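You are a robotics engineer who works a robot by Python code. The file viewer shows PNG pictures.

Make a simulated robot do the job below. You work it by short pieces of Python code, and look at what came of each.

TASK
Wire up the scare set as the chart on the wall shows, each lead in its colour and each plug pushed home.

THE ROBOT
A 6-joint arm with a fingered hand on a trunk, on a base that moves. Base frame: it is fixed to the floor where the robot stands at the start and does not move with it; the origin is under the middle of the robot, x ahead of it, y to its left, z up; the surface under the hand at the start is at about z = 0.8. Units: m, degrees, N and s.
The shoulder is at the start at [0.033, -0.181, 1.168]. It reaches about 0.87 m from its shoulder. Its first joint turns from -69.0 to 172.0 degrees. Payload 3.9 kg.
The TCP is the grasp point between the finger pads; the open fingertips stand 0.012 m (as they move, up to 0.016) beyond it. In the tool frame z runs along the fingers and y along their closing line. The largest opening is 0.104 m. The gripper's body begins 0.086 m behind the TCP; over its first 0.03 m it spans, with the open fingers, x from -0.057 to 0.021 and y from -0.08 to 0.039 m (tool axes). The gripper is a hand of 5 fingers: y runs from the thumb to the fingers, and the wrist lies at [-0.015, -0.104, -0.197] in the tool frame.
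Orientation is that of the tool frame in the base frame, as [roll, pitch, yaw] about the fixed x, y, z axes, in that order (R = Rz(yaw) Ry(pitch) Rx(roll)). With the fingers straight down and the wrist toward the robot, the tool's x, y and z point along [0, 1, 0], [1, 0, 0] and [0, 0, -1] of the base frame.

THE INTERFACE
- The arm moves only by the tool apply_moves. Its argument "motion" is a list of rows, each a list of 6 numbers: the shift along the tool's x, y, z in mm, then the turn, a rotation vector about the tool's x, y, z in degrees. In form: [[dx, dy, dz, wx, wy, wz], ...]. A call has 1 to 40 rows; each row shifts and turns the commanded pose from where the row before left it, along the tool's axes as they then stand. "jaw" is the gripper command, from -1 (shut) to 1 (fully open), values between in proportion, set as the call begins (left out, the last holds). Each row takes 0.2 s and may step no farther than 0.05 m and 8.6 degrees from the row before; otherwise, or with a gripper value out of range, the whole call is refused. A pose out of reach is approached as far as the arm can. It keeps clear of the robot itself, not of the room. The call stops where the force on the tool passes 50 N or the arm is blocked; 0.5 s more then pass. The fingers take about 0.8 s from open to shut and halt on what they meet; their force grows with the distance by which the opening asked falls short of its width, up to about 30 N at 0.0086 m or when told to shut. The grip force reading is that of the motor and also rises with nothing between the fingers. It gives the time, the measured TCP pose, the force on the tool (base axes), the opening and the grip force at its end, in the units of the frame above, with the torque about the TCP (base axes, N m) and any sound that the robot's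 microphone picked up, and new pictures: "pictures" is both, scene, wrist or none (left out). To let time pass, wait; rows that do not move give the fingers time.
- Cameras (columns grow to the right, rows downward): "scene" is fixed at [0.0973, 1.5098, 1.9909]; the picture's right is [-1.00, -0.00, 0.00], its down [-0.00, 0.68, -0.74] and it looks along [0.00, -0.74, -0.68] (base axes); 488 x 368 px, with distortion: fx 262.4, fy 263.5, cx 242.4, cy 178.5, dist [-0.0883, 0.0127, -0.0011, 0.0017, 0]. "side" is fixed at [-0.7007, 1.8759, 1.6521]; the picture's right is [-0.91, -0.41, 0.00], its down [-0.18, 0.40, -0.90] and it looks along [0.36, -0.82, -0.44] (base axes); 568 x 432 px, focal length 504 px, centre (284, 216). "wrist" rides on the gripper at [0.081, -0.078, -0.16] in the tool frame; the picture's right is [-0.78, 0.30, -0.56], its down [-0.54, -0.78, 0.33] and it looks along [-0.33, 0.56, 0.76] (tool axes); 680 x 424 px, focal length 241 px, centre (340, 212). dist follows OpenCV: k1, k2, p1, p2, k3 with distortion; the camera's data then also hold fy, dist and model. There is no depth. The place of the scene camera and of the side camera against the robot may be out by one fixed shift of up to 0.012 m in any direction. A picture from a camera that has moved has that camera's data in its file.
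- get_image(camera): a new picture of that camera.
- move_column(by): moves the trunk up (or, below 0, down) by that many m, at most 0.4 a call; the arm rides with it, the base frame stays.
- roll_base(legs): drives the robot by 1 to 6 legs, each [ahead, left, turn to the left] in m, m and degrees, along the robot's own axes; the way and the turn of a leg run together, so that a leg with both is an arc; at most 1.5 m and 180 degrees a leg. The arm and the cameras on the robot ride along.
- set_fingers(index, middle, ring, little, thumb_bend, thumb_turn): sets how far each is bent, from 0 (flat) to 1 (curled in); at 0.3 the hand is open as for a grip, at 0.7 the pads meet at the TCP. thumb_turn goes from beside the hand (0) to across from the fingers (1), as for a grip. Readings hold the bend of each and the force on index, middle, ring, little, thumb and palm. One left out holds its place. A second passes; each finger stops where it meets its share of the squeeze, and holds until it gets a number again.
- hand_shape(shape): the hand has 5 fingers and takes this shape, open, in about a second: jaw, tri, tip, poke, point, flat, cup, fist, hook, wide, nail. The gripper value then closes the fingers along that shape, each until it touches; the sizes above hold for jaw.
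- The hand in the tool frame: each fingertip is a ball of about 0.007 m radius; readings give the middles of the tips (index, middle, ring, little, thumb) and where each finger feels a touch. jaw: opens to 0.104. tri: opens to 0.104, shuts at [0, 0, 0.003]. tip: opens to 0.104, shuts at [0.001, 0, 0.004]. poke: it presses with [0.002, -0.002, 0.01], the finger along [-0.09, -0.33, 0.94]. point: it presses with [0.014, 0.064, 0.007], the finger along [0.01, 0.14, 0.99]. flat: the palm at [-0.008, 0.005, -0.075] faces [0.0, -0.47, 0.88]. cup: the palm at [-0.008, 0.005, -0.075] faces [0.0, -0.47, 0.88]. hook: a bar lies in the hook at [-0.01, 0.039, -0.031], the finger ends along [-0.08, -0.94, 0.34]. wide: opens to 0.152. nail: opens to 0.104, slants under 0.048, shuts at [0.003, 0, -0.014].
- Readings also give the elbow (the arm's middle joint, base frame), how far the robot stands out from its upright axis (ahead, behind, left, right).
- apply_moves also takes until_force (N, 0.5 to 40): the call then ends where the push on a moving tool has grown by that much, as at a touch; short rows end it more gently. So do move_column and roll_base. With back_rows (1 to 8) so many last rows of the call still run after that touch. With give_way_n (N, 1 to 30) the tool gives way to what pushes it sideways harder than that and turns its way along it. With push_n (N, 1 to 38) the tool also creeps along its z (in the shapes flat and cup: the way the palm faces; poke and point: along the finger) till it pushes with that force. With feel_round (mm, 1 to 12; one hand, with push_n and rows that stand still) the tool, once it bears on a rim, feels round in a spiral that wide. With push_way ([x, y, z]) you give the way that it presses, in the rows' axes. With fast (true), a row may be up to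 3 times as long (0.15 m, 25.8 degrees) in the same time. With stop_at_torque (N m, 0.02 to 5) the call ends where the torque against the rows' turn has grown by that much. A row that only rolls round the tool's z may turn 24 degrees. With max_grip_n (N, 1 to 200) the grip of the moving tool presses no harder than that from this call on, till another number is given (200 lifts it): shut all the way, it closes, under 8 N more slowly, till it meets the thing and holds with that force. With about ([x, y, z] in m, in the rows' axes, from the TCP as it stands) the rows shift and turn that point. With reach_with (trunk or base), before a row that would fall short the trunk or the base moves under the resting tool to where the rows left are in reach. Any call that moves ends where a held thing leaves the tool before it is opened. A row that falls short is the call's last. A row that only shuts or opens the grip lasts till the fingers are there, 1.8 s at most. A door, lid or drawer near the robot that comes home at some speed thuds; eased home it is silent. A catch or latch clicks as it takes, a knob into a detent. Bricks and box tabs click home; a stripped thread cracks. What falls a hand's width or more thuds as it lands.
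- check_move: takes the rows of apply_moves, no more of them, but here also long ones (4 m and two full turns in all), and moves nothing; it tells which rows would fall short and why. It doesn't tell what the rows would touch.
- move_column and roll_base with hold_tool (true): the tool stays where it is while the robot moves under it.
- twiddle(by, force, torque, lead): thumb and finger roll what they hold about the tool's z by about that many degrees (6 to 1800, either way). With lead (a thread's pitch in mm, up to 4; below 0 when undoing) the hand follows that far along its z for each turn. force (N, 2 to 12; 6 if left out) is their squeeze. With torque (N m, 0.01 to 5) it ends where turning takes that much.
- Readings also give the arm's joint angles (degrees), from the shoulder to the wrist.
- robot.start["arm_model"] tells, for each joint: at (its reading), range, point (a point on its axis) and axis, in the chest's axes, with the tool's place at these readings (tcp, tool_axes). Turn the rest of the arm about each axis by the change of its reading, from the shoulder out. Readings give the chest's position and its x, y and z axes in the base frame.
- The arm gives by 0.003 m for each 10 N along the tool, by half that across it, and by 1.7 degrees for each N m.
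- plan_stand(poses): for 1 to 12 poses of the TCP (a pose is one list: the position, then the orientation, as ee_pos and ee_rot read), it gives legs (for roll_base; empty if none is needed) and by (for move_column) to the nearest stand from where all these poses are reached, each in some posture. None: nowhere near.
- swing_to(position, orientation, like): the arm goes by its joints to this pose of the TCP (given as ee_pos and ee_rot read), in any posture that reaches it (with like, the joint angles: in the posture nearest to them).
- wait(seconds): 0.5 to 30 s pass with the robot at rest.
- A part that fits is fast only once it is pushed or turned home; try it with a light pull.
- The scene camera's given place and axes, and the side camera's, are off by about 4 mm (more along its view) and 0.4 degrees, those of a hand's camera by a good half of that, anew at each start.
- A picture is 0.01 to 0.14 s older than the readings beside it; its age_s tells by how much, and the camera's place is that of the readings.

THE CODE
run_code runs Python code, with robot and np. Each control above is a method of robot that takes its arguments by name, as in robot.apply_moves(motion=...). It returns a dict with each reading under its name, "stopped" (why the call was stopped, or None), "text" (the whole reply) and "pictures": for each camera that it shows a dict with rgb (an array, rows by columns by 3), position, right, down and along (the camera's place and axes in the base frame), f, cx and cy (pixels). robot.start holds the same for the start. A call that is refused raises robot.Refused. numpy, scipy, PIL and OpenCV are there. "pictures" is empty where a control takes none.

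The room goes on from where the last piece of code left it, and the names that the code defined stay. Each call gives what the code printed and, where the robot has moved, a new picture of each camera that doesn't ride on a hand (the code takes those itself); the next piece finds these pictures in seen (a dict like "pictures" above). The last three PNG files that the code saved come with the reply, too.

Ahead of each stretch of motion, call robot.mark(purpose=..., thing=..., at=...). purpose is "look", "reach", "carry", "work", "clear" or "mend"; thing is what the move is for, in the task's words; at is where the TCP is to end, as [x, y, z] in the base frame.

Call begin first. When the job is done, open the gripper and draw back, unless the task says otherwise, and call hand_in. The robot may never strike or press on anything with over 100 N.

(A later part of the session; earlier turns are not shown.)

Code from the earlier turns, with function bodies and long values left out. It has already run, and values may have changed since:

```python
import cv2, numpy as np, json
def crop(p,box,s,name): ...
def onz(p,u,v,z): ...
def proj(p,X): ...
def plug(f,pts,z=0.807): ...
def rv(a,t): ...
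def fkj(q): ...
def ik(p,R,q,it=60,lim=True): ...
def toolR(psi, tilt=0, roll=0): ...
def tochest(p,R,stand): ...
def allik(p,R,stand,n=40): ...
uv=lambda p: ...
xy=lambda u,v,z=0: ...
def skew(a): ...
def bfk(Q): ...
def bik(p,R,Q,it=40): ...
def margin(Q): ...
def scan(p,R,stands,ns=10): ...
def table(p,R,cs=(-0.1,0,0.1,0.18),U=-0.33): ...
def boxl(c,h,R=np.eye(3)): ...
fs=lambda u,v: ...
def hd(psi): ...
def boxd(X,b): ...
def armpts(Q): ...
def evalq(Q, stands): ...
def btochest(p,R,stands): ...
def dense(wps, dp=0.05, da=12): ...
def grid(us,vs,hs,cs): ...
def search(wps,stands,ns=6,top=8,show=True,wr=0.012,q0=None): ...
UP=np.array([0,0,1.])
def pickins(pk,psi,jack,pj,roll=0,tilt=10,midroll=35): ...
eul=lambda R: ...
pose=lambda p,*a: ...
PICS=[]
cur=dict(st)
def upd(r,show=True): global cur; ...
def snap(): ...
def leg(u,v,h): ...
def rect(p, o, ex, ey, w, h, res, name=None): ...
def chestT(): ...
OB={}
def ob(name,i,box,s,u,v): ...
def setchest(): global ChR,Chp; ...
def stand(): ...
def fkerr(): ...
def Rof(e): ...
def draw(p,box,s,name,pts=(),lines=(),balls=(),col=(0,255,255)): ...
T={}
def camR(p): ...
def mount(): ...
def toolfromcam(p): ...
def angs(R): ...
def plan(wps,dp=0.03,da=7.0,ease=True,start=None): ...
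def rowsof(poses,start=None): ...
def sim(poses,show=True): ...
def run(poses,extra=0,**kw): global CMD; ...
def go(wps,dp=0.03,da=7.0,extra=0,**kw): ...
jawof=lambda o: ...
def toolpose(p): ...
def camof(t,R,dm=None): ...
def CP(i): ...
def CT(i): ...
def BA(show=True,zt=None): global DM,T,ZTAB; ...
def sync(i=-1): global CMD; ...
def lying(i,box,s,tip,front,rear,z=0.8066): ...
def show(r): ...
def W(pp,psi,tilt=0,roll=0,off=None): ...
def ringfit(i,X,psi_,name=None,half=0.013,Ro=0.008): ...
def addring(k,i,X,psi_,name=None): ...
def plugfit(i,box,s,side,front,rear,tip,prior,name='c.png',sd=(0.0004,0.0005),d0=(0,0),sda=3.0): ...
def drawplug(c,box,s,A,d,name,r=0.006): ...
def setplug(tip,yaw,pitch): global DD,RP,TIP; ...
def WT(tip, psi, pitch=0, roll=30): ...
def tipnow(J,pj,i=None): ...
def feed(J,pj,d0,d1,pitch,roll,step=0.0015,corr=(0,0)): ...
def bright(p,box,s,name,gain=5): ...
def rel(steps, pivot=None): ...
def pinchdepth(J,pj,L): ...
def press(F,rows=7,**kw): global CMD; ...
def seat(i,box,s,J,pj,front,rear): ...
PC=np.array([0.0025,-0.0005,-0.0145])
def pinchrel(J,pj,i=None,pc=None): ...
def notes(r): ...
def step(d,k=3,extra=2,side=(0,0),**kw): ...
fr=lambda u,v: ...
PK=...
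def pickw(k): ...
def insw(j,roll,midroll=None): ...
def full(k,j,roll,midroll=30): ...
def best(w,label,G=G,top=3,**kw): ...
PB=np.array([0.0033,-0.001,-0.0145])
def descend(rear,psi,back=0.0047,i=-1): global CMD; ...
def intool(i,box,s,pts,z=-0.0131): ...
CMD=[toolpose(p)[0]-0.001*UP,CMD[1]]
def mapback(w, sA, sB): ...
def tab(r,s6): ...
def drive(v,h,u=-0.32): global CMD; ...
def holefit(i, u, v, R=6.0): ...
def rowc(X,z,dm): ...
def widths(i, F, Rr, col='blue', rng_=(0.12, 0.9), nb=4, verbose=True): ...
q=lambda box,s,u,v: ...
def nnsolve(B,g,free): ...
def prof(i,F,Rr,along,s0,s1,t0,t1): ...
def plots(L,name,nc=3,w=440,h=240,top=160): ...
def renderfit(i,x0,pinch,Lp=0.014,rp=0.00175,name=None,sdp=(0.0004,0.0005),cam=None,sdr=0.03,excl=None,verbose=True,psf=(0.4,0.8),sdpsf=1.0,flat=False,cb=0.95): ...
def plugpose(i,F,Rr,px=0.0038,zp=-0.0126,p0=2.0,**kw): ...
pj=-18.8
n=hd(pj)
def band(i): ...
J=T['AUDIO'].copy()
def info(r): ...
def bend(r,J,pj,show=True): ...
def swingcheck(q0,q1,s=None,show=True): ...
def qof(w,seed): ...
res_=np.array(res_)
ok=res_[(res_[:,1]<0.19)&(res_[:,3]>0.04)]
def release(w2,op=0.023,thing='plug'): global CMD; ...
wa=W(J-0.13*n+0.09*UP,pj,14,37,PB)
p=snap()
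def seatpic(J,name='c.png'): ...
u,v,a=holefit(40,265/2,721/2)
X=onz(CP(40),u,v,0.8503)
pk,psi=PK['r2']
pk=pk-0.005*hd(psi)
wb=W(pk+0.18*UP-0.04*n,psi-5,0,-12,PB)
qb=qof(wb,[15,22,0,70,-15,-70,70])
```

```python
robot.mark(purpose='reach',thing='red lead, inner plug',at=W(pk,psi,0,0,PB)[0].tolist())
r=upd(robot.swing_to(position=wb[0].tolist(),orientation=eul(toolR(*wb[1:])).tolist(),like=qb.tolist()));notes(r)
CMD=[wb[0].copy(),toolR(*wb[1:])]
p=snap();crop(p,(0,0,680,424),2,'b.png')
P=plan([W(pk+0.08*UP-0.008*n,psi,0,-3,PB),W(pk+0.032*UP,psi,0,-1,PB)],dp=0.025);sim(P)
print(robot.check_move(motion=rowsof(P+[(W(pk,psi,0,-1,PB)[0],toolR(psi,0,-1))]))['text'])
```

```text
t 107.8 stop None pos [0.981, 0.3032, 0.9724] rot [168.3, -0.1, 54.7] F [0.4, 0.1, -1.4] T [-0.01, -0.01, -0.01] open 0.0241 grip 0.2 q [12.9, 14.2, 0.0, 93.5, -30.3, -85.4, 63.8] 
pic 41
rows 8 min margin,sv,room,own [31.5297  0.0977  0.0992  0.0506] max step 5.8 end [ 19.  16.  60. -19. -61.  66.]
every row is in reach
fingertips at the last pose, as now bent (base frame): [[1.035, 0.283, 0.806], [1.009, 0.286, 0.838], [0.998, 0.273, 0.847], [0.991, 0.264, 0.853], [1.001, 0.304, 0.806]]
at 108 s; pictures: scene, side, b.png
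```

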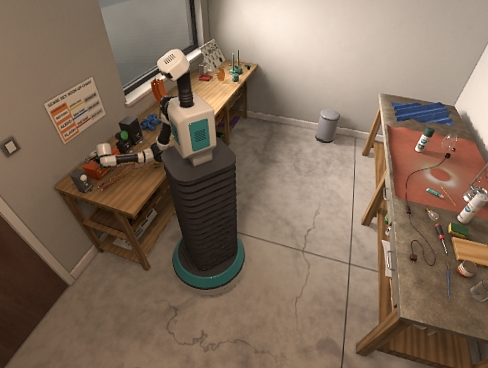

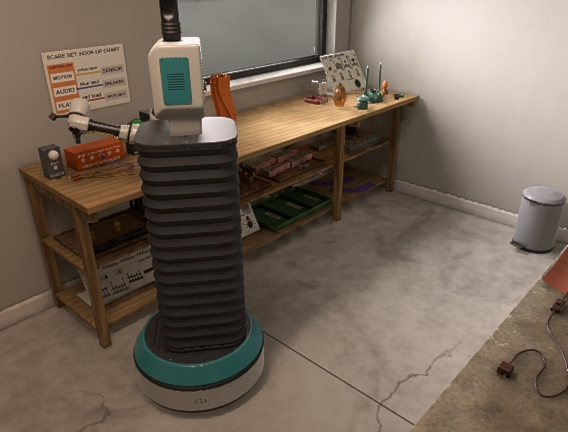

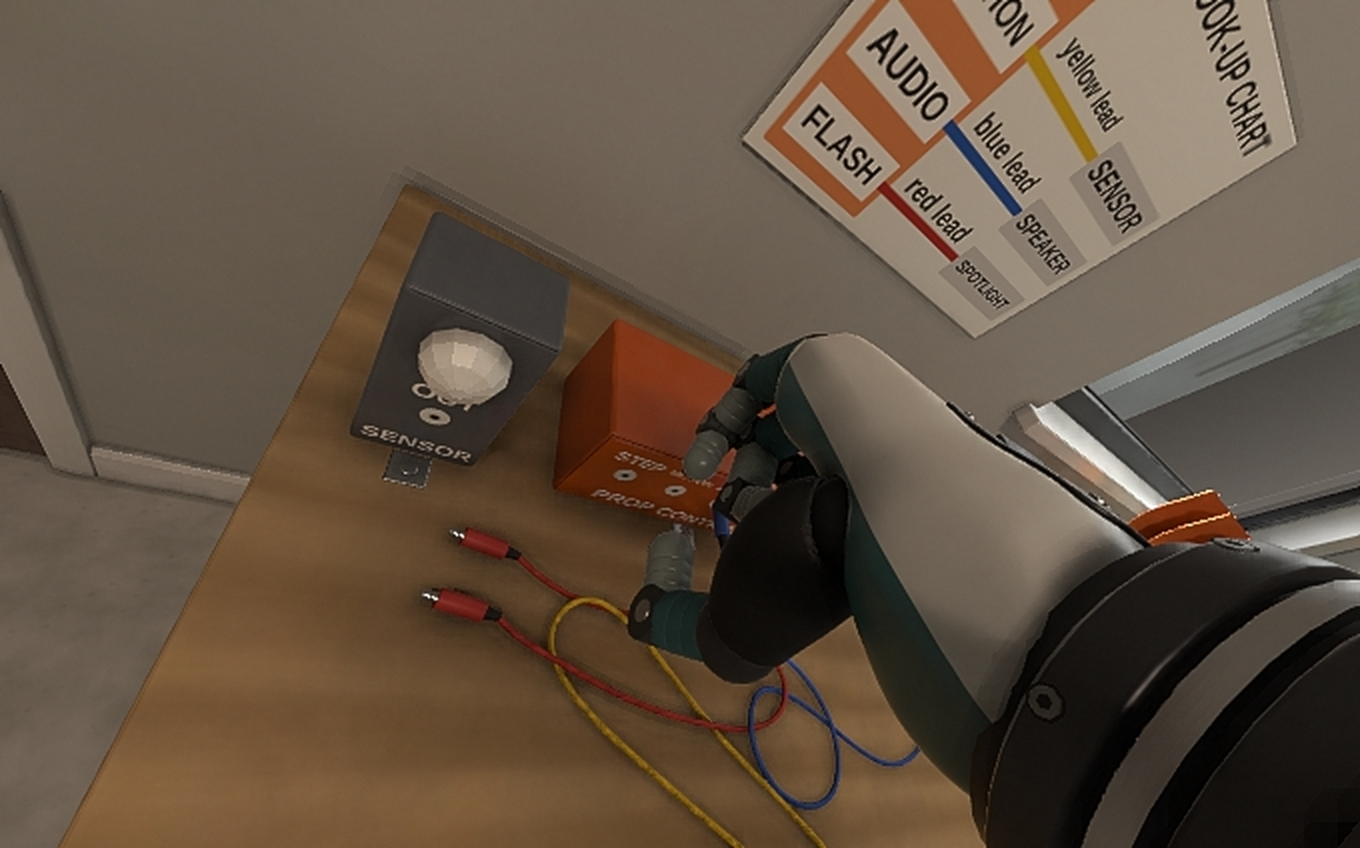

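```python
u,v,a=holefit(41,435/2,417/2);OB['SENS'].append((41,u,v));print(u,v,a)
for k in('STEP','MOTION'):
    u,v=proj(CP(41),T[k]);u,v,a=holefit(41,u,v);OB[k].append((41,u,v))
BA(show=['FLASH','MOTION','SENS'],zt=(0.7999,0.0005))
pk,psi=PK['r1'];pk=pk-0.005*hd(psi)
robot.mark(purpose='reach',thing='red lead, outer plug',at=W(pk,psi,0,0,PB)[0].tolist())
r=go([W(pk+0.08*UP,psi,0,-3,PB),W(pk+0.032*UP,psi,0,-1,PB)],dp=0.025,extra=1,jaw=jawof(0.015))
p=snap();crop(p,(260,180,400,320),8,'a.png');print(toolpose(p)[0]-CMD[0])
```

```text
217.36963788300835 208.74122562674094 10
cost 26.4 n 134 mount mm [ 0.1 -1.6  2. ] deg [-0.13  0.12 -0.01] sd [0.4 0.5 0.7] table 0.8 0.4
FLASH [1.0074 0.0939 0.8498] [0.4 0.4 0.7] [(33, -0.1, 0.0), (2, -0.1, -0.0), (40, 0.0, 0.0)]
MOTION [1.0366 0.1791 0.8498] [0.3 0.4 0.7] [(33, -0.0, -0.1), (1, 0.0, -0.0), (2, -0.2, 0.1), (40, 0.0, -0.0), (41, 0.1, -0.1)]
SENS [1.0934 0.3451 0.8502] [0.7 0.5 0.8] [(40, 0.1, -0.0), (1, 0.1, -0.1), (41, 0.0, -0.1)]
rows 7 min margin,sv,room,own [31.5884  0.1086  0.134   0.0477] max step 5.0 end [ 13.  14.  70. -21. -65.  67.]
t 109.8 stop None pos [0.9818, 0.3094, 0.8245] rot [179.0, 0.0, 60.9] F [-0.5, 0.0, -0.1] T [0.0, 0.02, 0.0] open 0.0153 grip 0.0 q [12.5, 13.9, 0.0, 71.0, -21.1, -65.4, 66.5] 
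  meas-cmd mm [-1.3 -0.7  1. ] angs [60.9 -0.  -1. ] tips [[0.0024, 0.0158, -0.0138], [-0.009, -0.0038, -0.0467], [0.0033, -0.0147, -0.0151]] ff [0.0, 0.0, 0.0, 0.0, 0.0, 0.1]
pic 42
[-0.0016 -0.0014  0.0011]
at 110 s; pictures: scene, side, a.png
```

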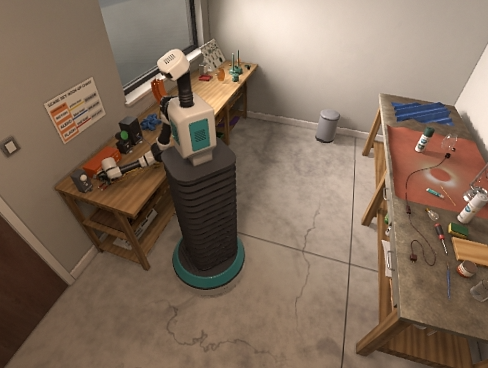

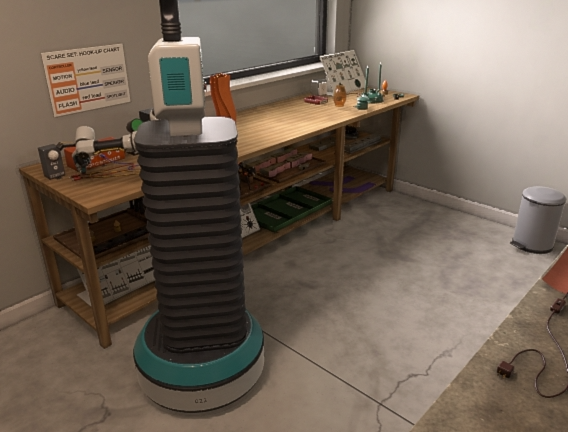

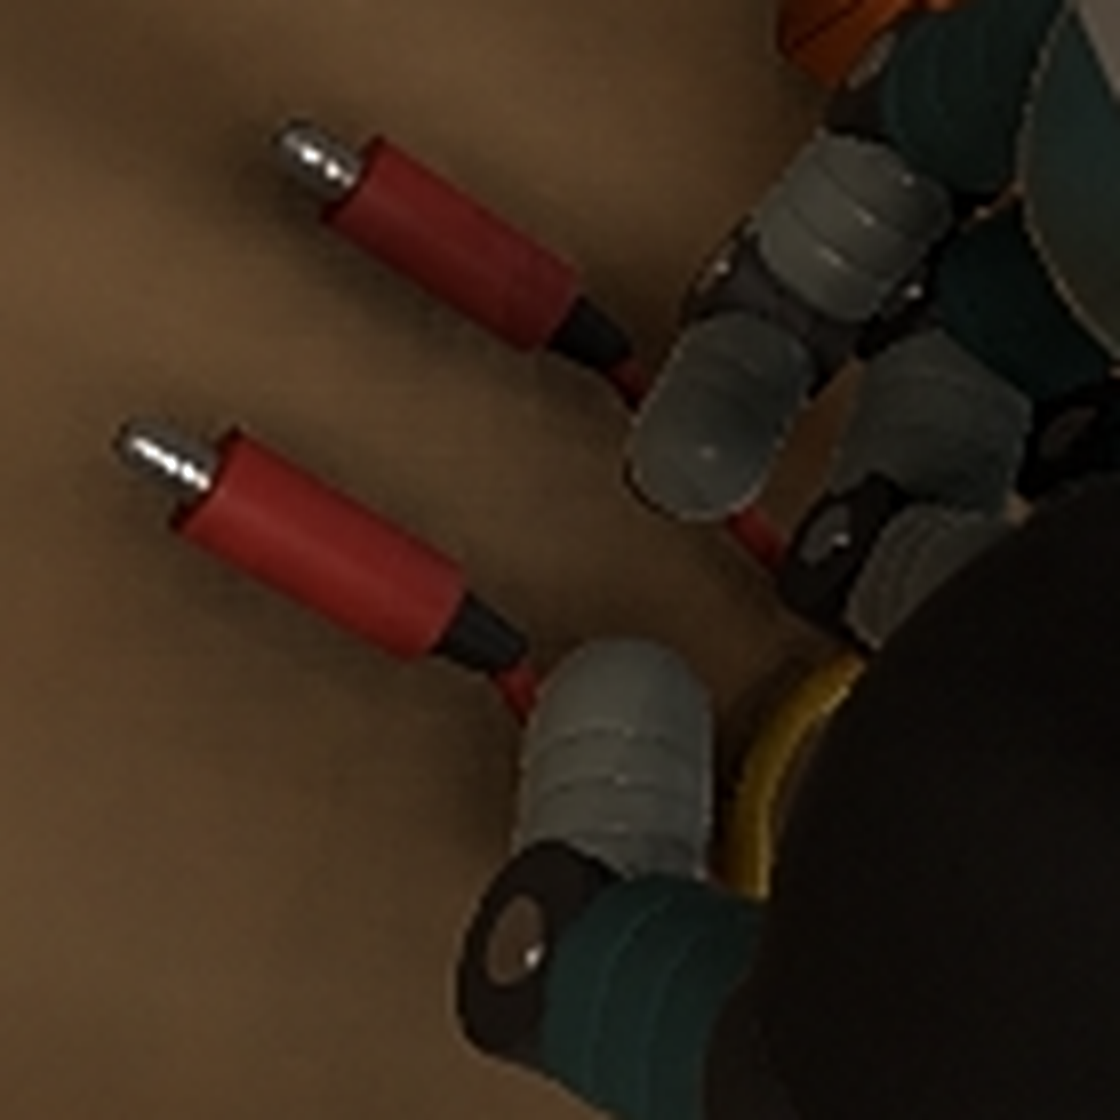

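```python
def lying(i,box,s,tip,front,rear,z=0.806,Lp=0.014):
    c=CP(i);X=[onz(c,box[0]+u/s,box[1]+v/s,z) for u,v in(tip,front,rear)];d=X[0]-X[2];h=np.degrees(np.arctan2(d[1],d[0]))
    rr=(X[0]-(0.028+Lp)*hd(h)+X[1]-0.028*hd(h)+X[2])/3
    print('rear',rr,'heading',h.round(1),'pin,body',np.linalg.norm(X[0]-X[1]).round(4),np.linalg.norm(X[1]-X[2]).round(4));return rr,h
def descend(rear,psi,back=0.0047,y=-0.001,i=-1,k=0.7):
    global CMD
    t,R=toolpose(PICS[i]);CMD=[CMD[0]+k*(t-CMD[0]),CMD[1]]
    g=W(rear-back*hd(psi),psi,0,-1,np.array([0.0033,y,-0.0145]))[0];g[2]=0.7955
    r=go([(g+0.014*UP,psi,0,-1),(g,psi,0,-1)],dp=0.008)
    r=upd(robot.apply_moves(motion=[[0]*6]*4,push_n=3));show(r)
    CMD=[np.r_[g[:2],r['ee_pos'][2]],CMD[1]]
    p=snap();crop(p,(280,190,400,310),8,'a.png');return r
rear,psi=lying(42,(260,180),8,(118,433),(203,481),(438,617),Lp=0.0095)
PK['r2']=lying(42,(260,180),8,(280,130),(352,180),(553,311),Lp=0.0095)
r=descend(rear,psi,y=0.002)
```

```text
rear [0.986  0.3175 0.806 ] heading 61.2 pin,body 0.0096 0.0287
rear [1.0209 0.2983 0.806 ] heading 61.0 pin,body 0.0096 0.028
rows 5 min margin,sv,room,own [35.5764  0.1     0.1065  0.045 ] max step 1.8 end [ 14.  13.  63. -23. -60.  69.]
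t 111.2 stop None pos [0.9815, 0.3119, 0.7951] rot [179.0, 0.1, 60.9] F [0.0, 0.4, 0.0] T [0.01, 0.01, -0.02] open 0.0153 grip 0.1 q [13.9, 12.8, 0.0, 63.5, -23.6, -59.9, 69.3] 
  meas-cmd mm [ 0.9  0.6 -0.4] angs [60.9 -0.1 -1. ] tips [[0.0024, 0.0158, -0.0138], [-0.009, -0.0038, -0.0467], [0.0033, -0.0147, -0.0151]] ff [0.0, 0.0, 0.1, 0.0, 0.0, 0.1]
t 112.4 stop None pos [0.982, 0.313, 0.7923] rot [178.8, 0.0, 61.0] F [-0.7, 0.7, 3.4] T [0.02, -0.01, -0.01] open 0.0147 grip 0.1 q [14.0, 12.7, 0.0, 62.9, -23.8, -59.3, 69.6] 
{'finger forces': [2.3, 0.1, 0.0, 0.0, 1.1, 0.1], 'touch': [[0.007, 0.0113, -0.0058], None, None, None, [0.003, -0.0151, -0.0085]], 'mean force': [0.08, 0.1, 1.25], 'bend': [0.73, 0.93, 0.95, 0.96, 0.5, 1.0]} [[0.0039, 0.014, -0.0145], [0.0033, -0.0147, -0.0151]]
pic 43
at 112 s; pictures: scene, side, a.png
```

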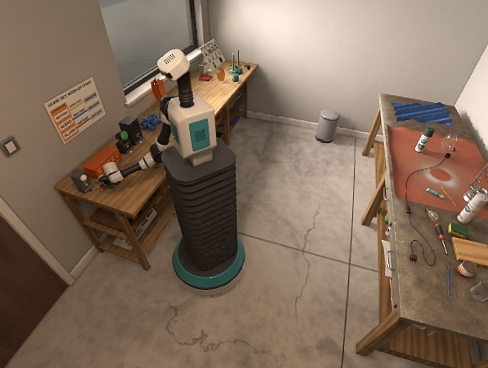

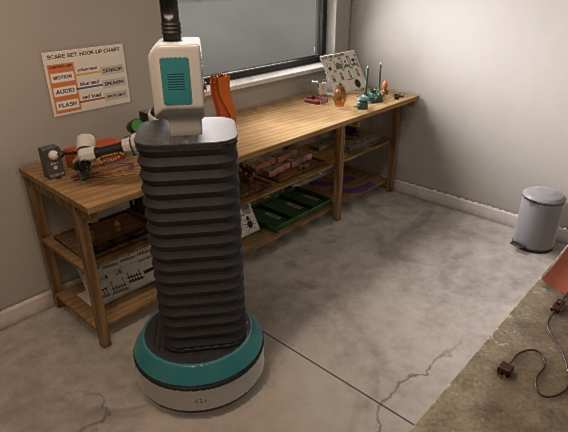

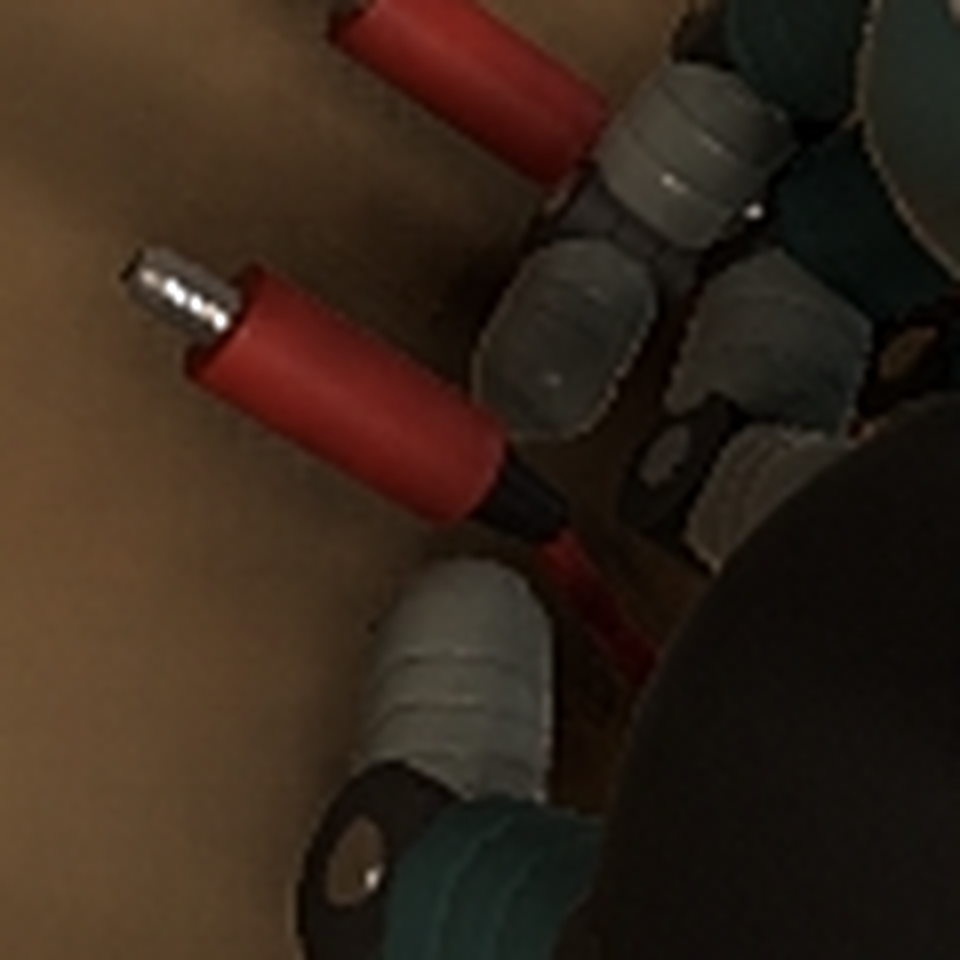

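```python
box=(280,190,400,310);crop(PICS[43],box,8,'a.png')
X=[onz(CT(43),box[0]+u/8,box[1]+v/8,-0.0131) for u,v in [(130,265),(225,322),(470,468)]]
print((np.array(X)*1e3).round(1));show(cur);print(cur['ee_pos'],cur['opening'],CMD)
from PIL import Image
Image.fromarray(PICS[43]['rgb']).resize((1360,848),Image.LANCZOS).save('b.png')
```

```text
[[ 44.2   0.3 -13.1]
 [ 34.3   0.5 -13.1]
 [  7.    1.  -13.1]]
{'finger forces': [2.3, 0.1, 0.0, 0.0, 1.1, 0.1], 'touch': [[0.007, 0.0113, -0.0058], None, None, None, [0.003, -0.0151, -0.0085]], 'mean force': [0.08, 0.1, 1.25], 'bend': [0.73, 0.93, 0.95, 0.96, 0.5, 1.0]} [[0.0039, 0.014, -0.0145], [0.0033, -0.0147, -0.0151]]
[0.982, 0.313, 0.7923] 0.0147 [array([0.9806, 0.3113, 0.7923]), array([[ 0.4816,  0.8762,  0.0153],
       [ 0.8764, -0.4815, -0.0084],
       [-0.    ,  0.0175, -0.9998]])]
at 112 s; pictures: a.png, b.png
```

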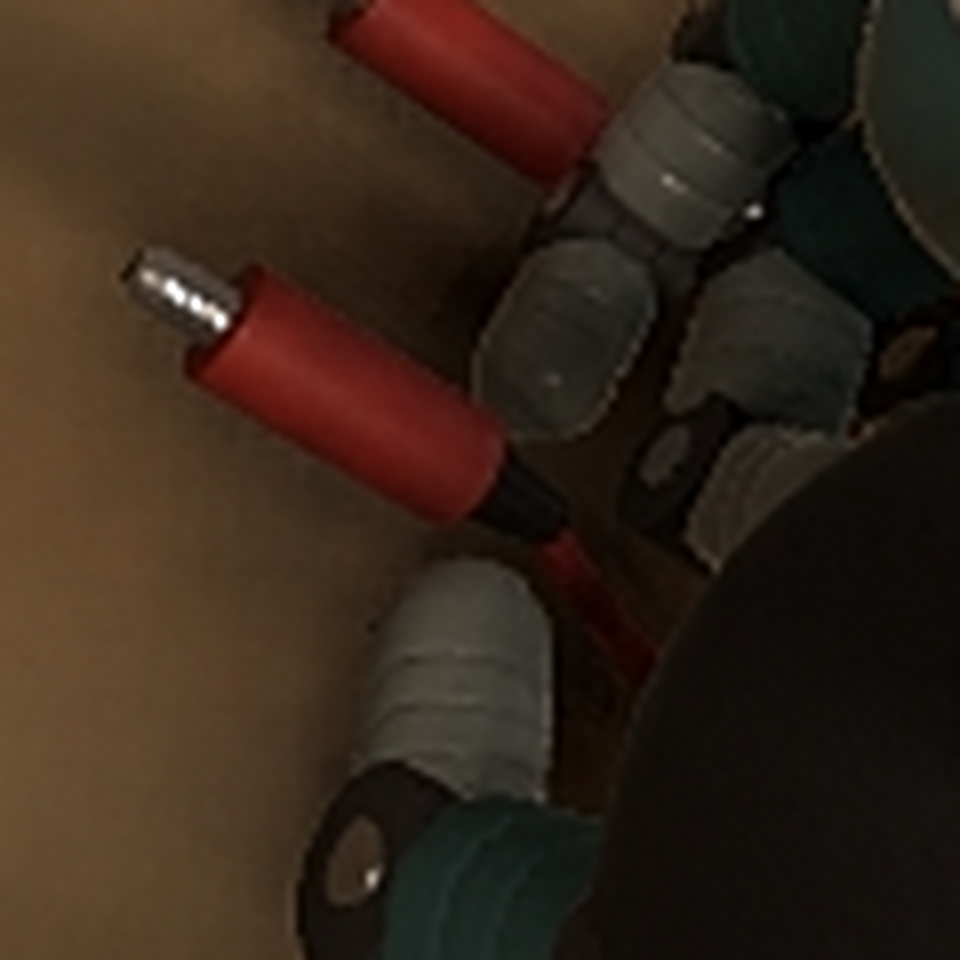

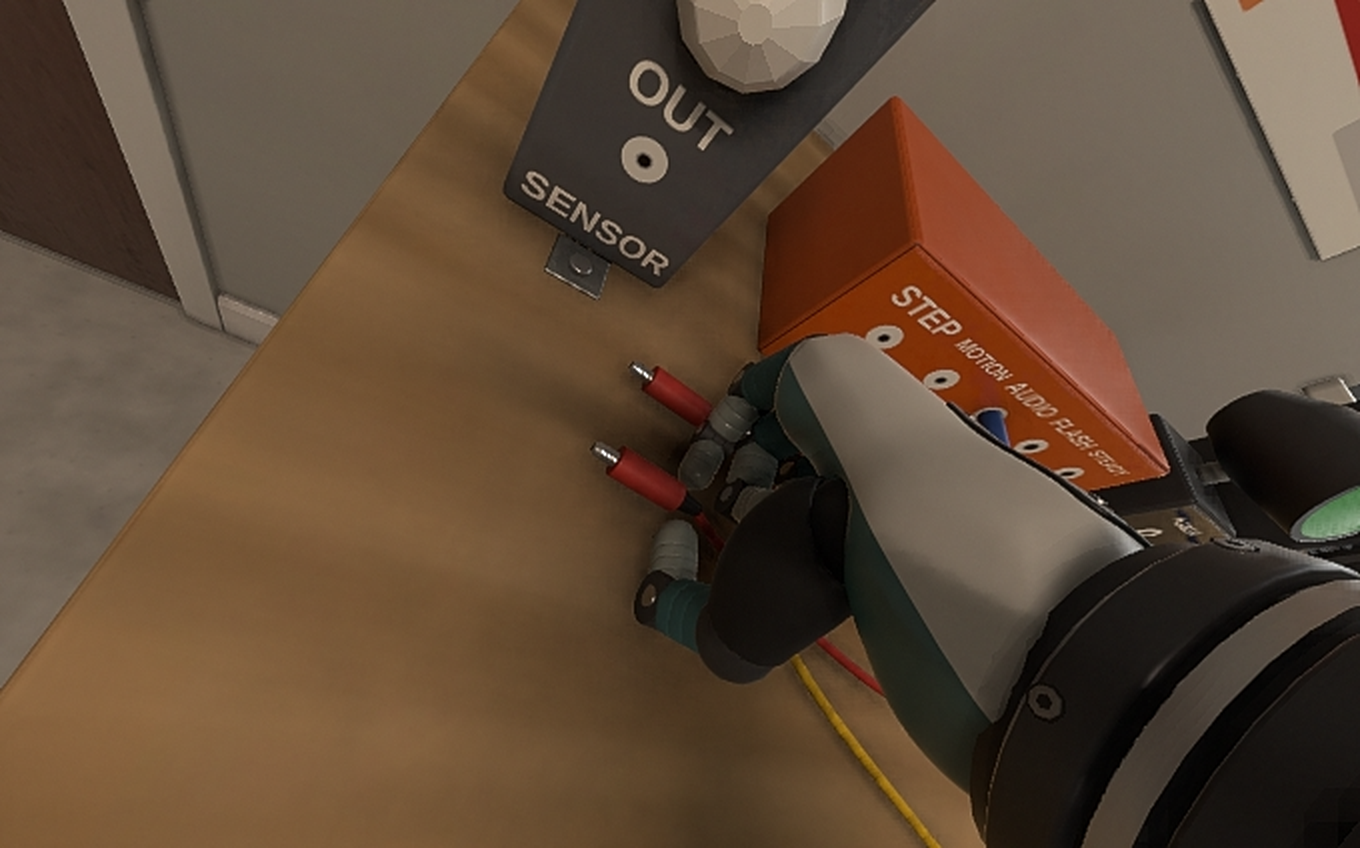

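```python
robot.mark(purpose='reach',thing='red plug',at=[0.982,0.311,0.7923])
r=upd(robot.apply_moves(motion=[[-1.6,2.2,0,0,0,0]]+[[0]*6]*5,push_n=3,jaw=-1,max_grip_n=6));show(r);notes(r)
p=snap();crop(p,(280,190,400,310),8,'a.png')
CMD=[toolpose(p)[0]-0.001*UP,CMD[1]]
```

```text
t 114.1 stop None pos [0.9822, 0.3101, 0.7908] rot [178.9, 0.0, 60.9] F [0.7, -0.9, 2.0] T [0.0, 0.01, -0.01] open 0.0051 grip 6.0 q [14.0, 13.0, 0.0, 62.7, -23.6, -59.1, 69.5] 
{'finger forces': [5.6, 0.0, 0.1, 0.0, 3.5, 0.0], 'touch': [[0.005, 0.0061, -0.0114], None, None, None, [0.0034, -0.0053, -0.0147]], 'mean force': [0.49, -0.28, 2.75], 'bend': [0.76, 0.99, 1.0, 1.0, 0.5, 1.0]} [[0.0043, 0.0074, -0.0151], [0.0026, -0.0108, -0.0159]]
pic 44
at 114 s; pictures: scene, side, a.png
```

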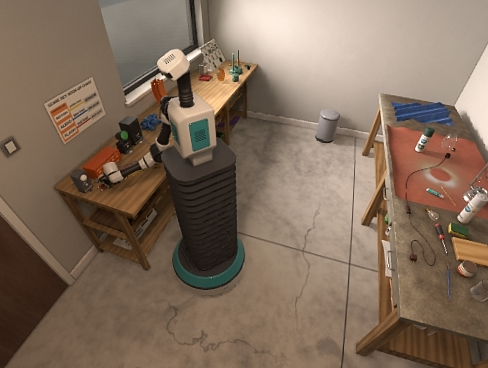

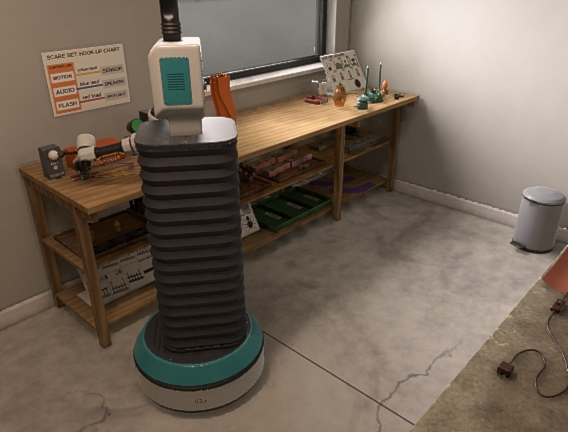

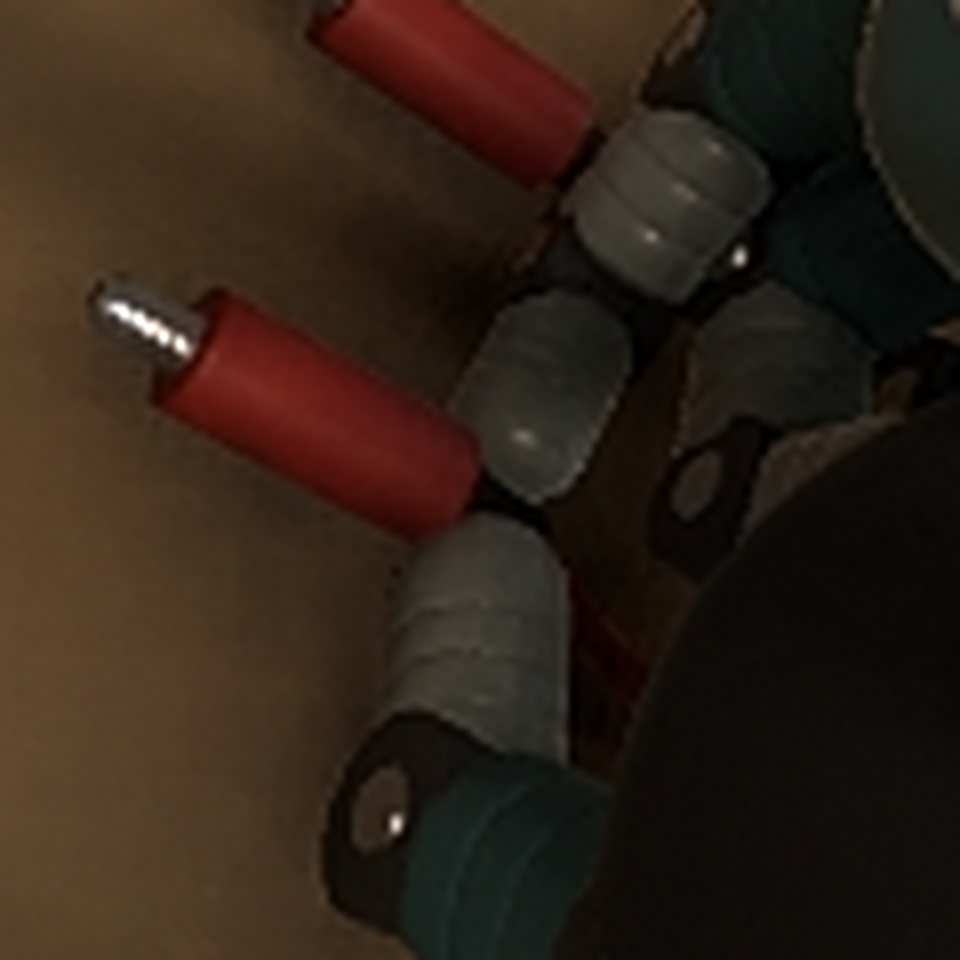

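```python
J=T['FLASH'].copy();print(PB,PC,angs(CMD[1]),CMD[0])
p0=CMD[0].copy();a0=angs(CMD[1])
lift=[(p0+0.008*k*UP,CMD[1]) for k in(1,2,3)]
for (dl,up,tl,rl,mr) in [(0.16,0.04,12,25,10),(0.15,0.035,8,25,10),(0.14,0.03,5,25,12),(0.16,0.04,0,25,10)]:
    look=W(J-dl*n+up*UP,pj,tl,rl,PB)
    pin0=p0+CMD[1]@PB
    mid=W(0.55*pin0+0.45*(J-dl*n)-0.025*n+0.055*UP,0.6*a0[0]+0.4*pj,tl*0.3,mr,PB)
    P=lift+plan([(p0+0.045*UP-0.004*n,a0[0]-3,0,0),mid,look],start=lift[-1])
    print(dl,up,tl,rl,mr,uv(mid[0]),mid[0][2]);Q=sim(P)
    P2=P+plan([W(J-0.085*n,pj,0,25,PB),W(J-0.033*n,pj,0,25,PB)],start=P[-1]);Q=sim(P2)
```

```text
[ 0.0033 -0.001  -0.0145] [ 0.0025 -0.0005 -0.0145] [61.2086 -0.     -1.    ] [0.9831 0.3096 0.7909]
0.16 0.04 12 25 10 [0.2593 0.5519] 0.8657396746441569
rows 17 min margin,sv,room,own [6.1949 0.0504 0.1099 0.046 ] max step 9.9 end [-25.  54. 110.  35. -86. 166.]
rows 23 min margin,sv,room,own [6.1949 0.0504 0.0836 0.046 ] max step 11.9 end [ 16.  40.  57.  28. -87. 122.]
0.15 0.035 8 25 10 [0.2636 0.5517] 0.8657919931300967
rows 17 min margin,sv,room,own [12.4391  0.055   0.1099  0.046 ] max step 9.2 end [-21.  53. 106.  39. -87. 160.]
rows 23 min margin,sv,room,own [12.4391  0.055   0.0836  0.046 ] max step 10.1 end [ 16.  40.  57.  28. -87. 122.]
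0.14 0.03 5 25 12 [0.2676 0.5518] 0.8658982303115716
rows 17 min margin,sv,room,own [16.7845  0.0601  0.1099  0.046 ] max step 8.6 end [-17.  52. 101.  40. -88. 154.]
rows 22 min margin,sv,room,own [16.7845  0.0592  0.0836  0.046 ] max step 11.2 end [ 16.  40.  57.  28. -87. 122.]
0.16 0.04 0 25 10 [0.2587 0.5512] 0.8659155576420675
rows 17 min margin,sv,room,own [11.7994  0.0501  0.1099  0.046 ] max step 9.2 end [-20.  57. 105.  48. -89. 155.]
rows 23 min margin,sv,room,own [11.7994  0.0501  0.0836  0.046 ] max step 10.5 end [ 16.  40.  57.  28. -87. 122.]
at 114 s; pictures: none, as the robot has not moved
```

```python
dl,up,tl,rl,mr=0.135,0.03,5,25,12
look=W(J-dl*n+up*UP,pj,tl,rl,PB)
mid=W(0.55*pin0+0.45*(J-dl*n)-0.025*n+0.058*UP,0.6*a0[0]+0.4*pj,tl*0.3,mr,PB)
robot.mark(purpose='carry',thing='red plug',at=look[0].tolist())
r=run(lift);notes(r)
if r['stopped'] is None and min(r['finger forces'][0],r['finger forces'][4])>1.5:
    r=go([(p0+0.045*UP-0.004*n,a0[0]-3,0,0),mid,look]);notes(r);show(r)
p=snap();crop(p,(240,130,400,310),6,'a.png');Image.fromarray(p['rgb']).resize((1360,848),Image.LANCZOS).save('b.png');print(proj(CP(-1),J))
```

```text
t 115.2 stop None pos [0.9834, 0.3082, 0.8149] rot [178.9, -0.1, 60.9] F [0.2, -0.2, -0.6] T [0.0, 0.0, -0.03] open 0.0037 grip 5.7 q [13.2, 13.7, 0.0, 68.3, -21.8, -63.5, 67.3] 
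  meas-cmd mm [ 0.3 -1.4  0. ] angs [60.9  0.1 -1.1] tips [[0.0042, 0.0069, -0.0135], [-0.0076, -0.0032, -0.0571], [0.0027, -0.0094, -0.0151]] ff [3.9, 0.0, 0.1, 0.0, 3.8, 0.0]
rows 14 min margin,sv,room,own [16.6275  0.0613  0.1359  0.0477] max step 8.4 end [-16.  52. 100.  40. -89. 153.]
t 118.5 stop None pos [0.8782, 0.1431, 0.8666] rot [-155.0, -4.4, -20.9] F [-0.2, -0.9, 0.7] T [-0.01, -0.01, 0.01] open 0.0037 grip 5.9 q [-17.4, 52.7, 0.0, 101.3, 40.9, -88.5, 154.0] 
  meas-cmd mm [-1.2  0.   0.6] angs [-18.9   4.9  24.9] tips [[0.0042, 0.0069, -0.0135], [-0.0076, -0.0032, -0.0571], [0.0027, -0.0094, -0.0151]] ff [3.6, 0.0, 0.0, 0.0, 3.5, 0.0]
{'finger forces': [3.6, 0.0, 0.0, 0.0, 3.5, 0.0], 'touch': [[0.0036, 0.0019, -0.0139], None, None, None, [0.0043, -0.0052, -0.0141]], 'mean force': None, 'bend': [0.76, 1.0, 1.0, 1.0, 0.5, 1.0]} [[0.0042, 0.0069, -0.0135], [0.0027, -0.0094, -0.0151]]
pic 45
[168.716  158.8084]
at 118 s; pictures: scene, side, a.png, b.png
```

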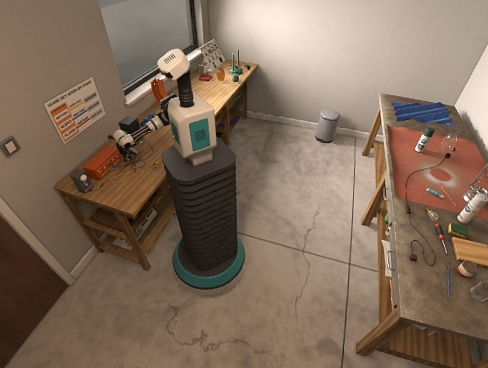

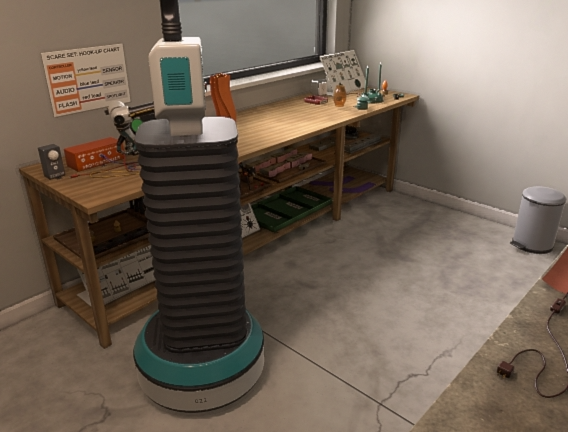

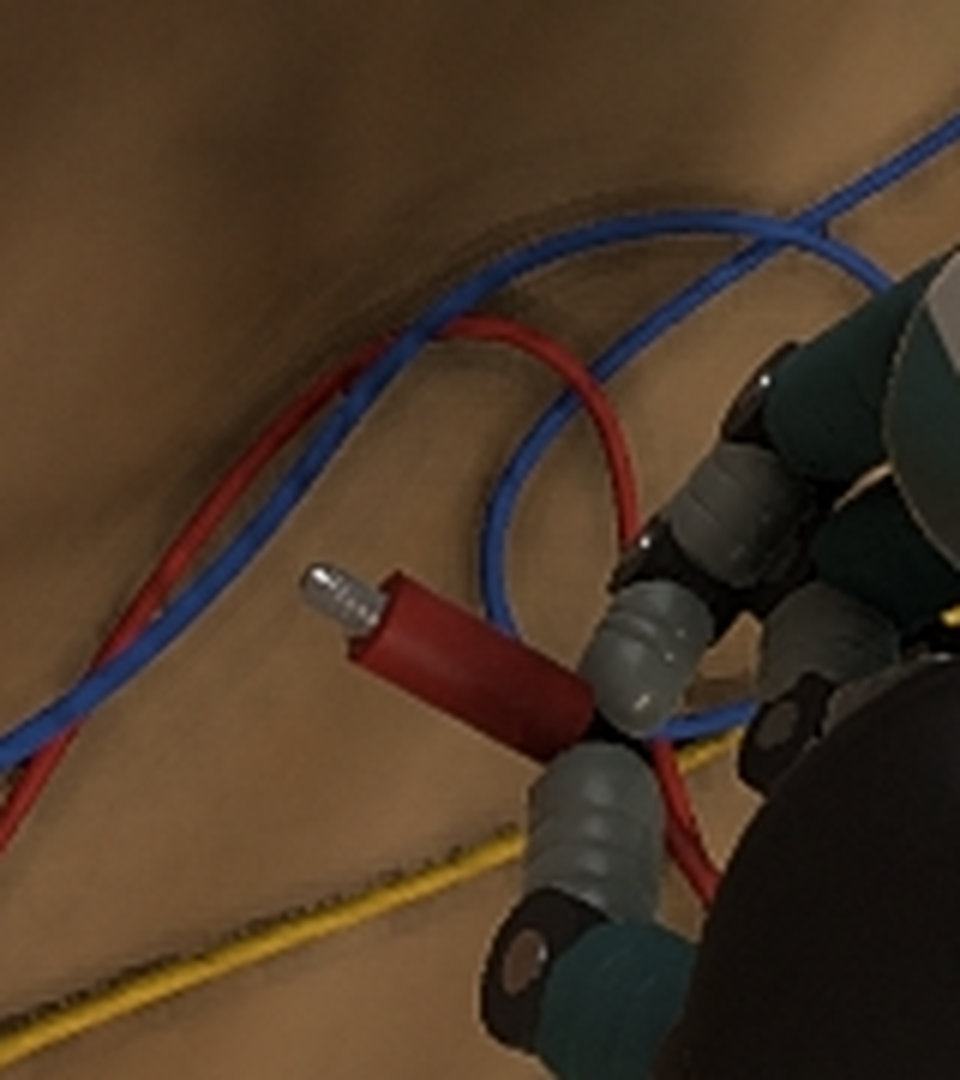

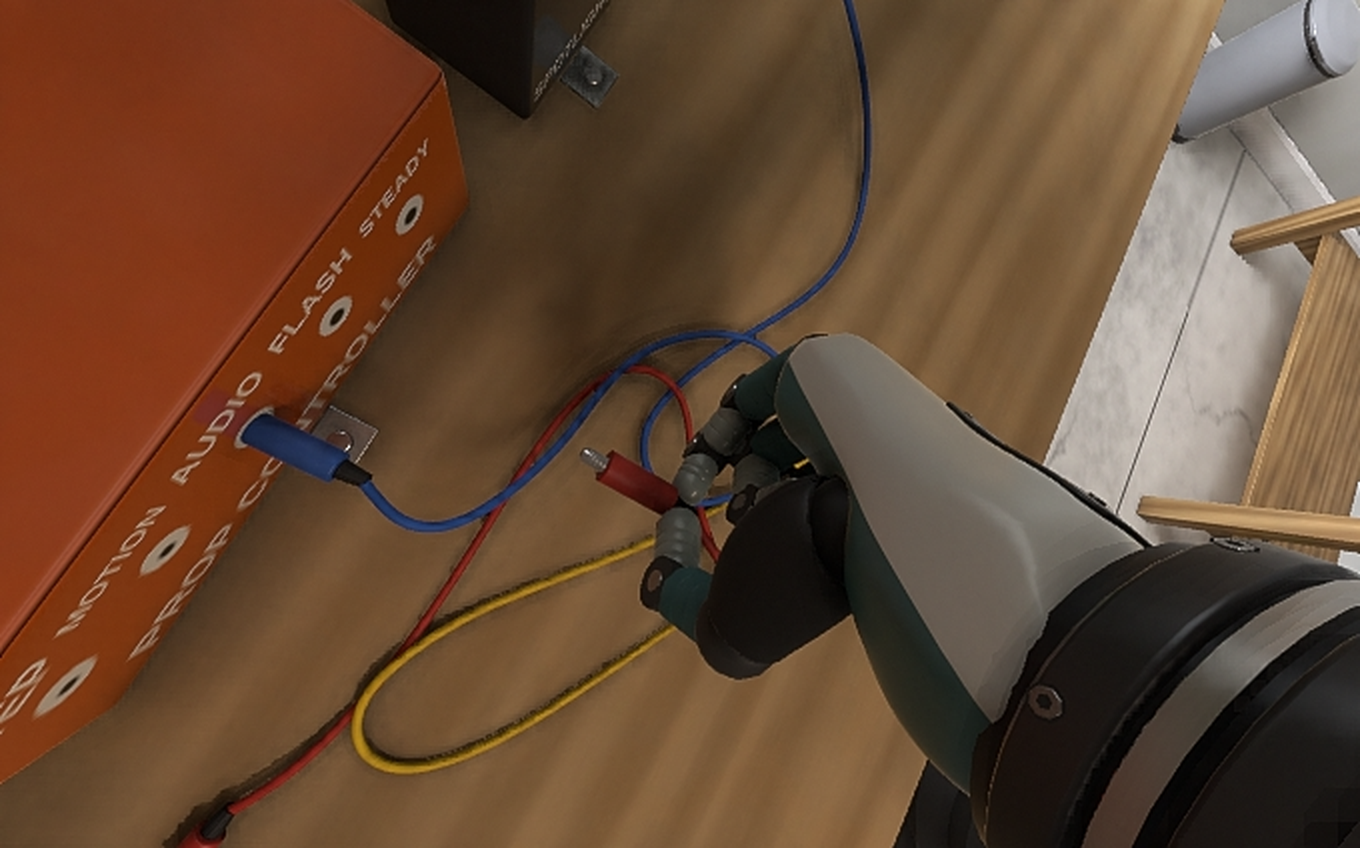

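```python
print({k:[o[0] for o in v] for k,v in OB.items()})
for k in T:
    if k in('FLASH','MOTION','STEADY','STEP','AUDIO'):
        u,v=proj(CP(45),T[k]);print(k,u,v,holefit(45,u,v) if k!='AUDIO' else '')
crop(PICS[45],(150,140,190,180),20,'a.png');crop(PICS[45],(285,215,355,270),14,'b.png')
```

```text
{'spk': [0, 1, 2, 18, 19, 20, 24], 'spkBL': [0, 1, 18], 'spkBR': [0, 1, 18], 'y1tip': [0, 1, 2], 'y2tip': [0, 1, 2], 'b2tip': [3, 0, 4, 5], 'b1tip': [3, 0, 4, 5], 'b2f': [3, 0, 4, 5], 'b1f': [3, 0, 4, 5], 'b2r': [3, 0, 5], 'b1r': [3, 0], 'corner': [1, 2, 3], 'n_tip': [13, 14, 15], 'n_f': [13, 14, 15], 'n_r': [13, 14, 15], 'tabA': [18, 19, 24], 'tabB': [18, 19], 'STEP': [33, 1, 2, 40, 41], 'MOTION': [33, 1, 2, 40, 41], 'AUDIO': [33, 2, 34], 'FLASH': [33, 2, 40], 'STEADY': [33, 1, 2, 40], 'ctA': [33, 34, 35], 'ctB': [33, 34], 'SENS': [40, 1, 41]}
STEP 34.99609801304695 343.1471797181455 (np.float64(34.21515945827872), np.float64(343.0736129314111), np.int64(30))
MOTION 84.07889445246997 275.4752070165765 (np.float64(83.61379345919735), np.float64(275.27427009181883), np.int64(22))
AUDIO 128.43063451894687 214.32343260946683 
FLASH 168.7160025906408 158.80837099535088 (np.float64(168.524926704667), np.float64(158.54378845645692), np.int64(33))
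STEADY 205.45907692511892 108.18517582628508 (np.float64(205.4279726792922), np.float64(107.90748214840113), np.int64(29))
at 118 s; pictures: a.png, b.png
```

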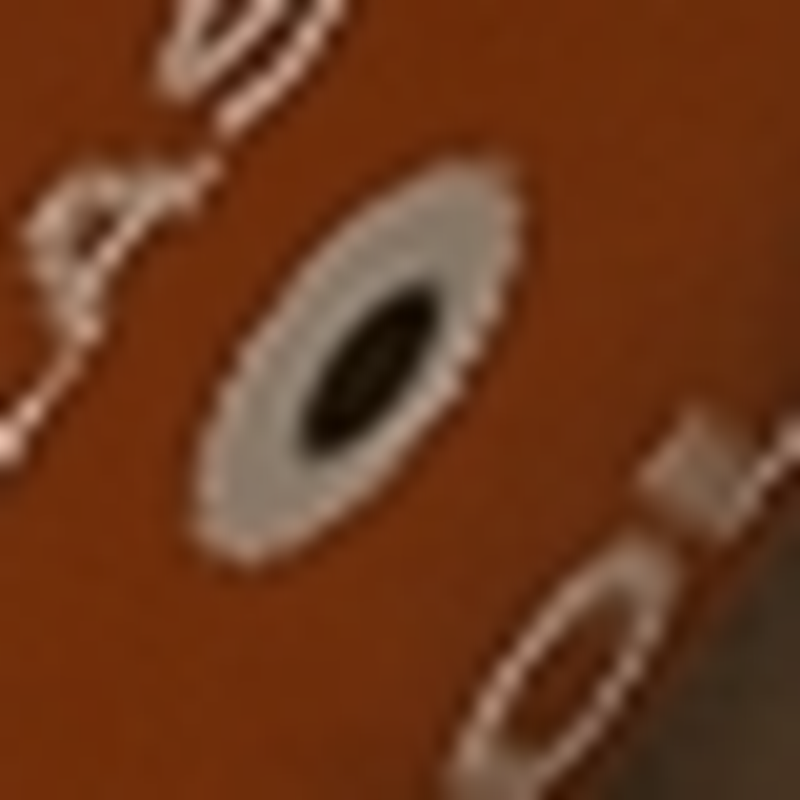

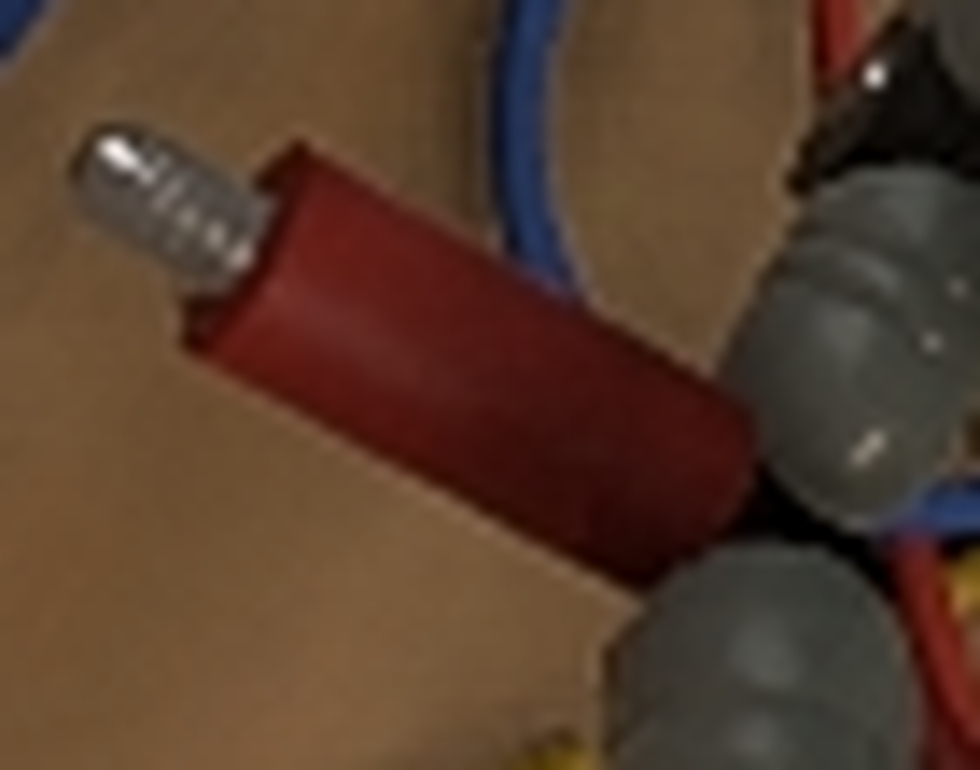

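```python
for k in('STEP','MOTION','FLASH','STEADY'):
    u,v=proj(CP(45),T[k]);u,v,_=holefit(45,u,v);OB[k].append((45,u,v))
BA(show=['STEP','MOTION','AUDIO','FLASH','STEADY','SENS'],zt=(0.7999,0.0005))
box=(285,215,355,270)
for p0_ in(-2,3,8):
    A,d,x=plugpose(45,q(box,14,240,247),q(box,14,700,500),p0=p0_,sdr=0.05,psf=(0.42,0.6),sdpsf=0.3,Lp=0.0095,rp=0.00275)
print(cur['touch'],cur['fingertips'])
for p0_ in(-2,3):
    A,d,x=plugpose(44,q((280,190,400,310),8,190,345),q((280,190,400,310),8,447,490),p0=p0_,sdr=0.05,psf=(0.42,0.6),sdpsf=0.3,Lp=0.0095,rp=0.00275,zp=-0.0147)
```

```text
cost 26.6 n 142 mount mm [ 0.1 -1.5  2. ] deg [-0.12  0.13 -0.01] sd [0.4 0.5 0.7] table 0.8 0.4
STEP [1.0513 0.2218 0.8498] [0.4 0.4 0.7] [(33, -0.0, -0.1), (1, 0.2, 0.0), (2, -0.1, 0.1), (40, -0.1, 0.2), (41, 0.1, 0.2), (45, 0.1, 0.0)]
MOTION [1.0367 0.1791 0.8498] [0.3 0.4 0.7] [(33, -0.0, -0.1), (1, 0.0, -0.0), (2, -0.2, 0.1), (40, -0.0, -0.0), (41, 0.1, -0.1), (45, -0.0, 0.0)]
AUDIO [1.022  0.1365 0.8498] [0.3 0.3 0.7] [(33, -0.1, -0.1), (2, -0.1, 0.0), (34, 0.1, 0.1)]
FLASH [1.0074 0.0939 0.8498] [0.4 0.3 0.7] [(33, -0.1, 0.0), (2, -0.1, -0.0), (40, 0.0, -0.0), (45, 0.0, -0.0)]
STEADY [0.9928 0.0512 0.8498] [0.4 0.4 0.7] [(33, -0.1, 0.1), (1, 0.2, 0.0), (2, -0.1, 0.1), (40, 0.0, 0.1), (45, -0.0, 0.0)]
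SENS [1.0934 0.3451 0.8502] [0.7 0.5 0.8] [(40, 0.1, -0.0), (1, 0.0, -0.1), (41, 0.0, -0.2)]
45 front x 36.9 yaw -2.0 pitch 0.7 pinch -1.6 -12.1 r 5.81 psf 0.45 0.50 L 9.5 | sd pitch 0.2 tip [ 46.4  -3.1 -11.6] rms 0.9
45 front x 36.7 yaw -1.8 pitch 1.1 pinch -1.3 -11.6 r 5.84 psf 0.45 0.49 L 9.5 | sd pitch 0.2 tip [ 46.2  -2.7 -10.7] rms 0.9
45 front x 36.6 yaw -1.7 pitch 1.5 pinch -1.3 -11.4 r 5.85 psf 0.46 0.49 L 9.5 | sd pitch 0.2 tip [ 46.1  -2.5 -10.3] rms 0.9
[[0.0036, 0.0019, -0.0139], None, None, None, [0.0043, -0.0052, -0.0141]] [[0.0042, 0.0069, -0.0135], [-0.0076, -0.0032, -0.0571], [-0.0253, -0.0045, -0.0646], [-0.0367, -0.0056, -0.0706], [0.0027, -0.0094, -0.0151]]
44 front x 37.0 yaw -2.5 pitch 0.1 pinch -2.8 -14.5 r 5.81 psf 0.44 0.54 L 9.4 | sd pitch 0.2 tip [ 46.4  -4.6 -14.5] rms 0.8
44 front x 36.9 yaw -2.4 pitch 0.3 pinch -2.8 -14.6 r 5.81 psf 0.44 0.55 L 9.5 | sd pitch 0.3 tip [ 46.4  -4.6 -14.4] rms 0.8
at 118 s; pictures: none, as the robot has not moved
```

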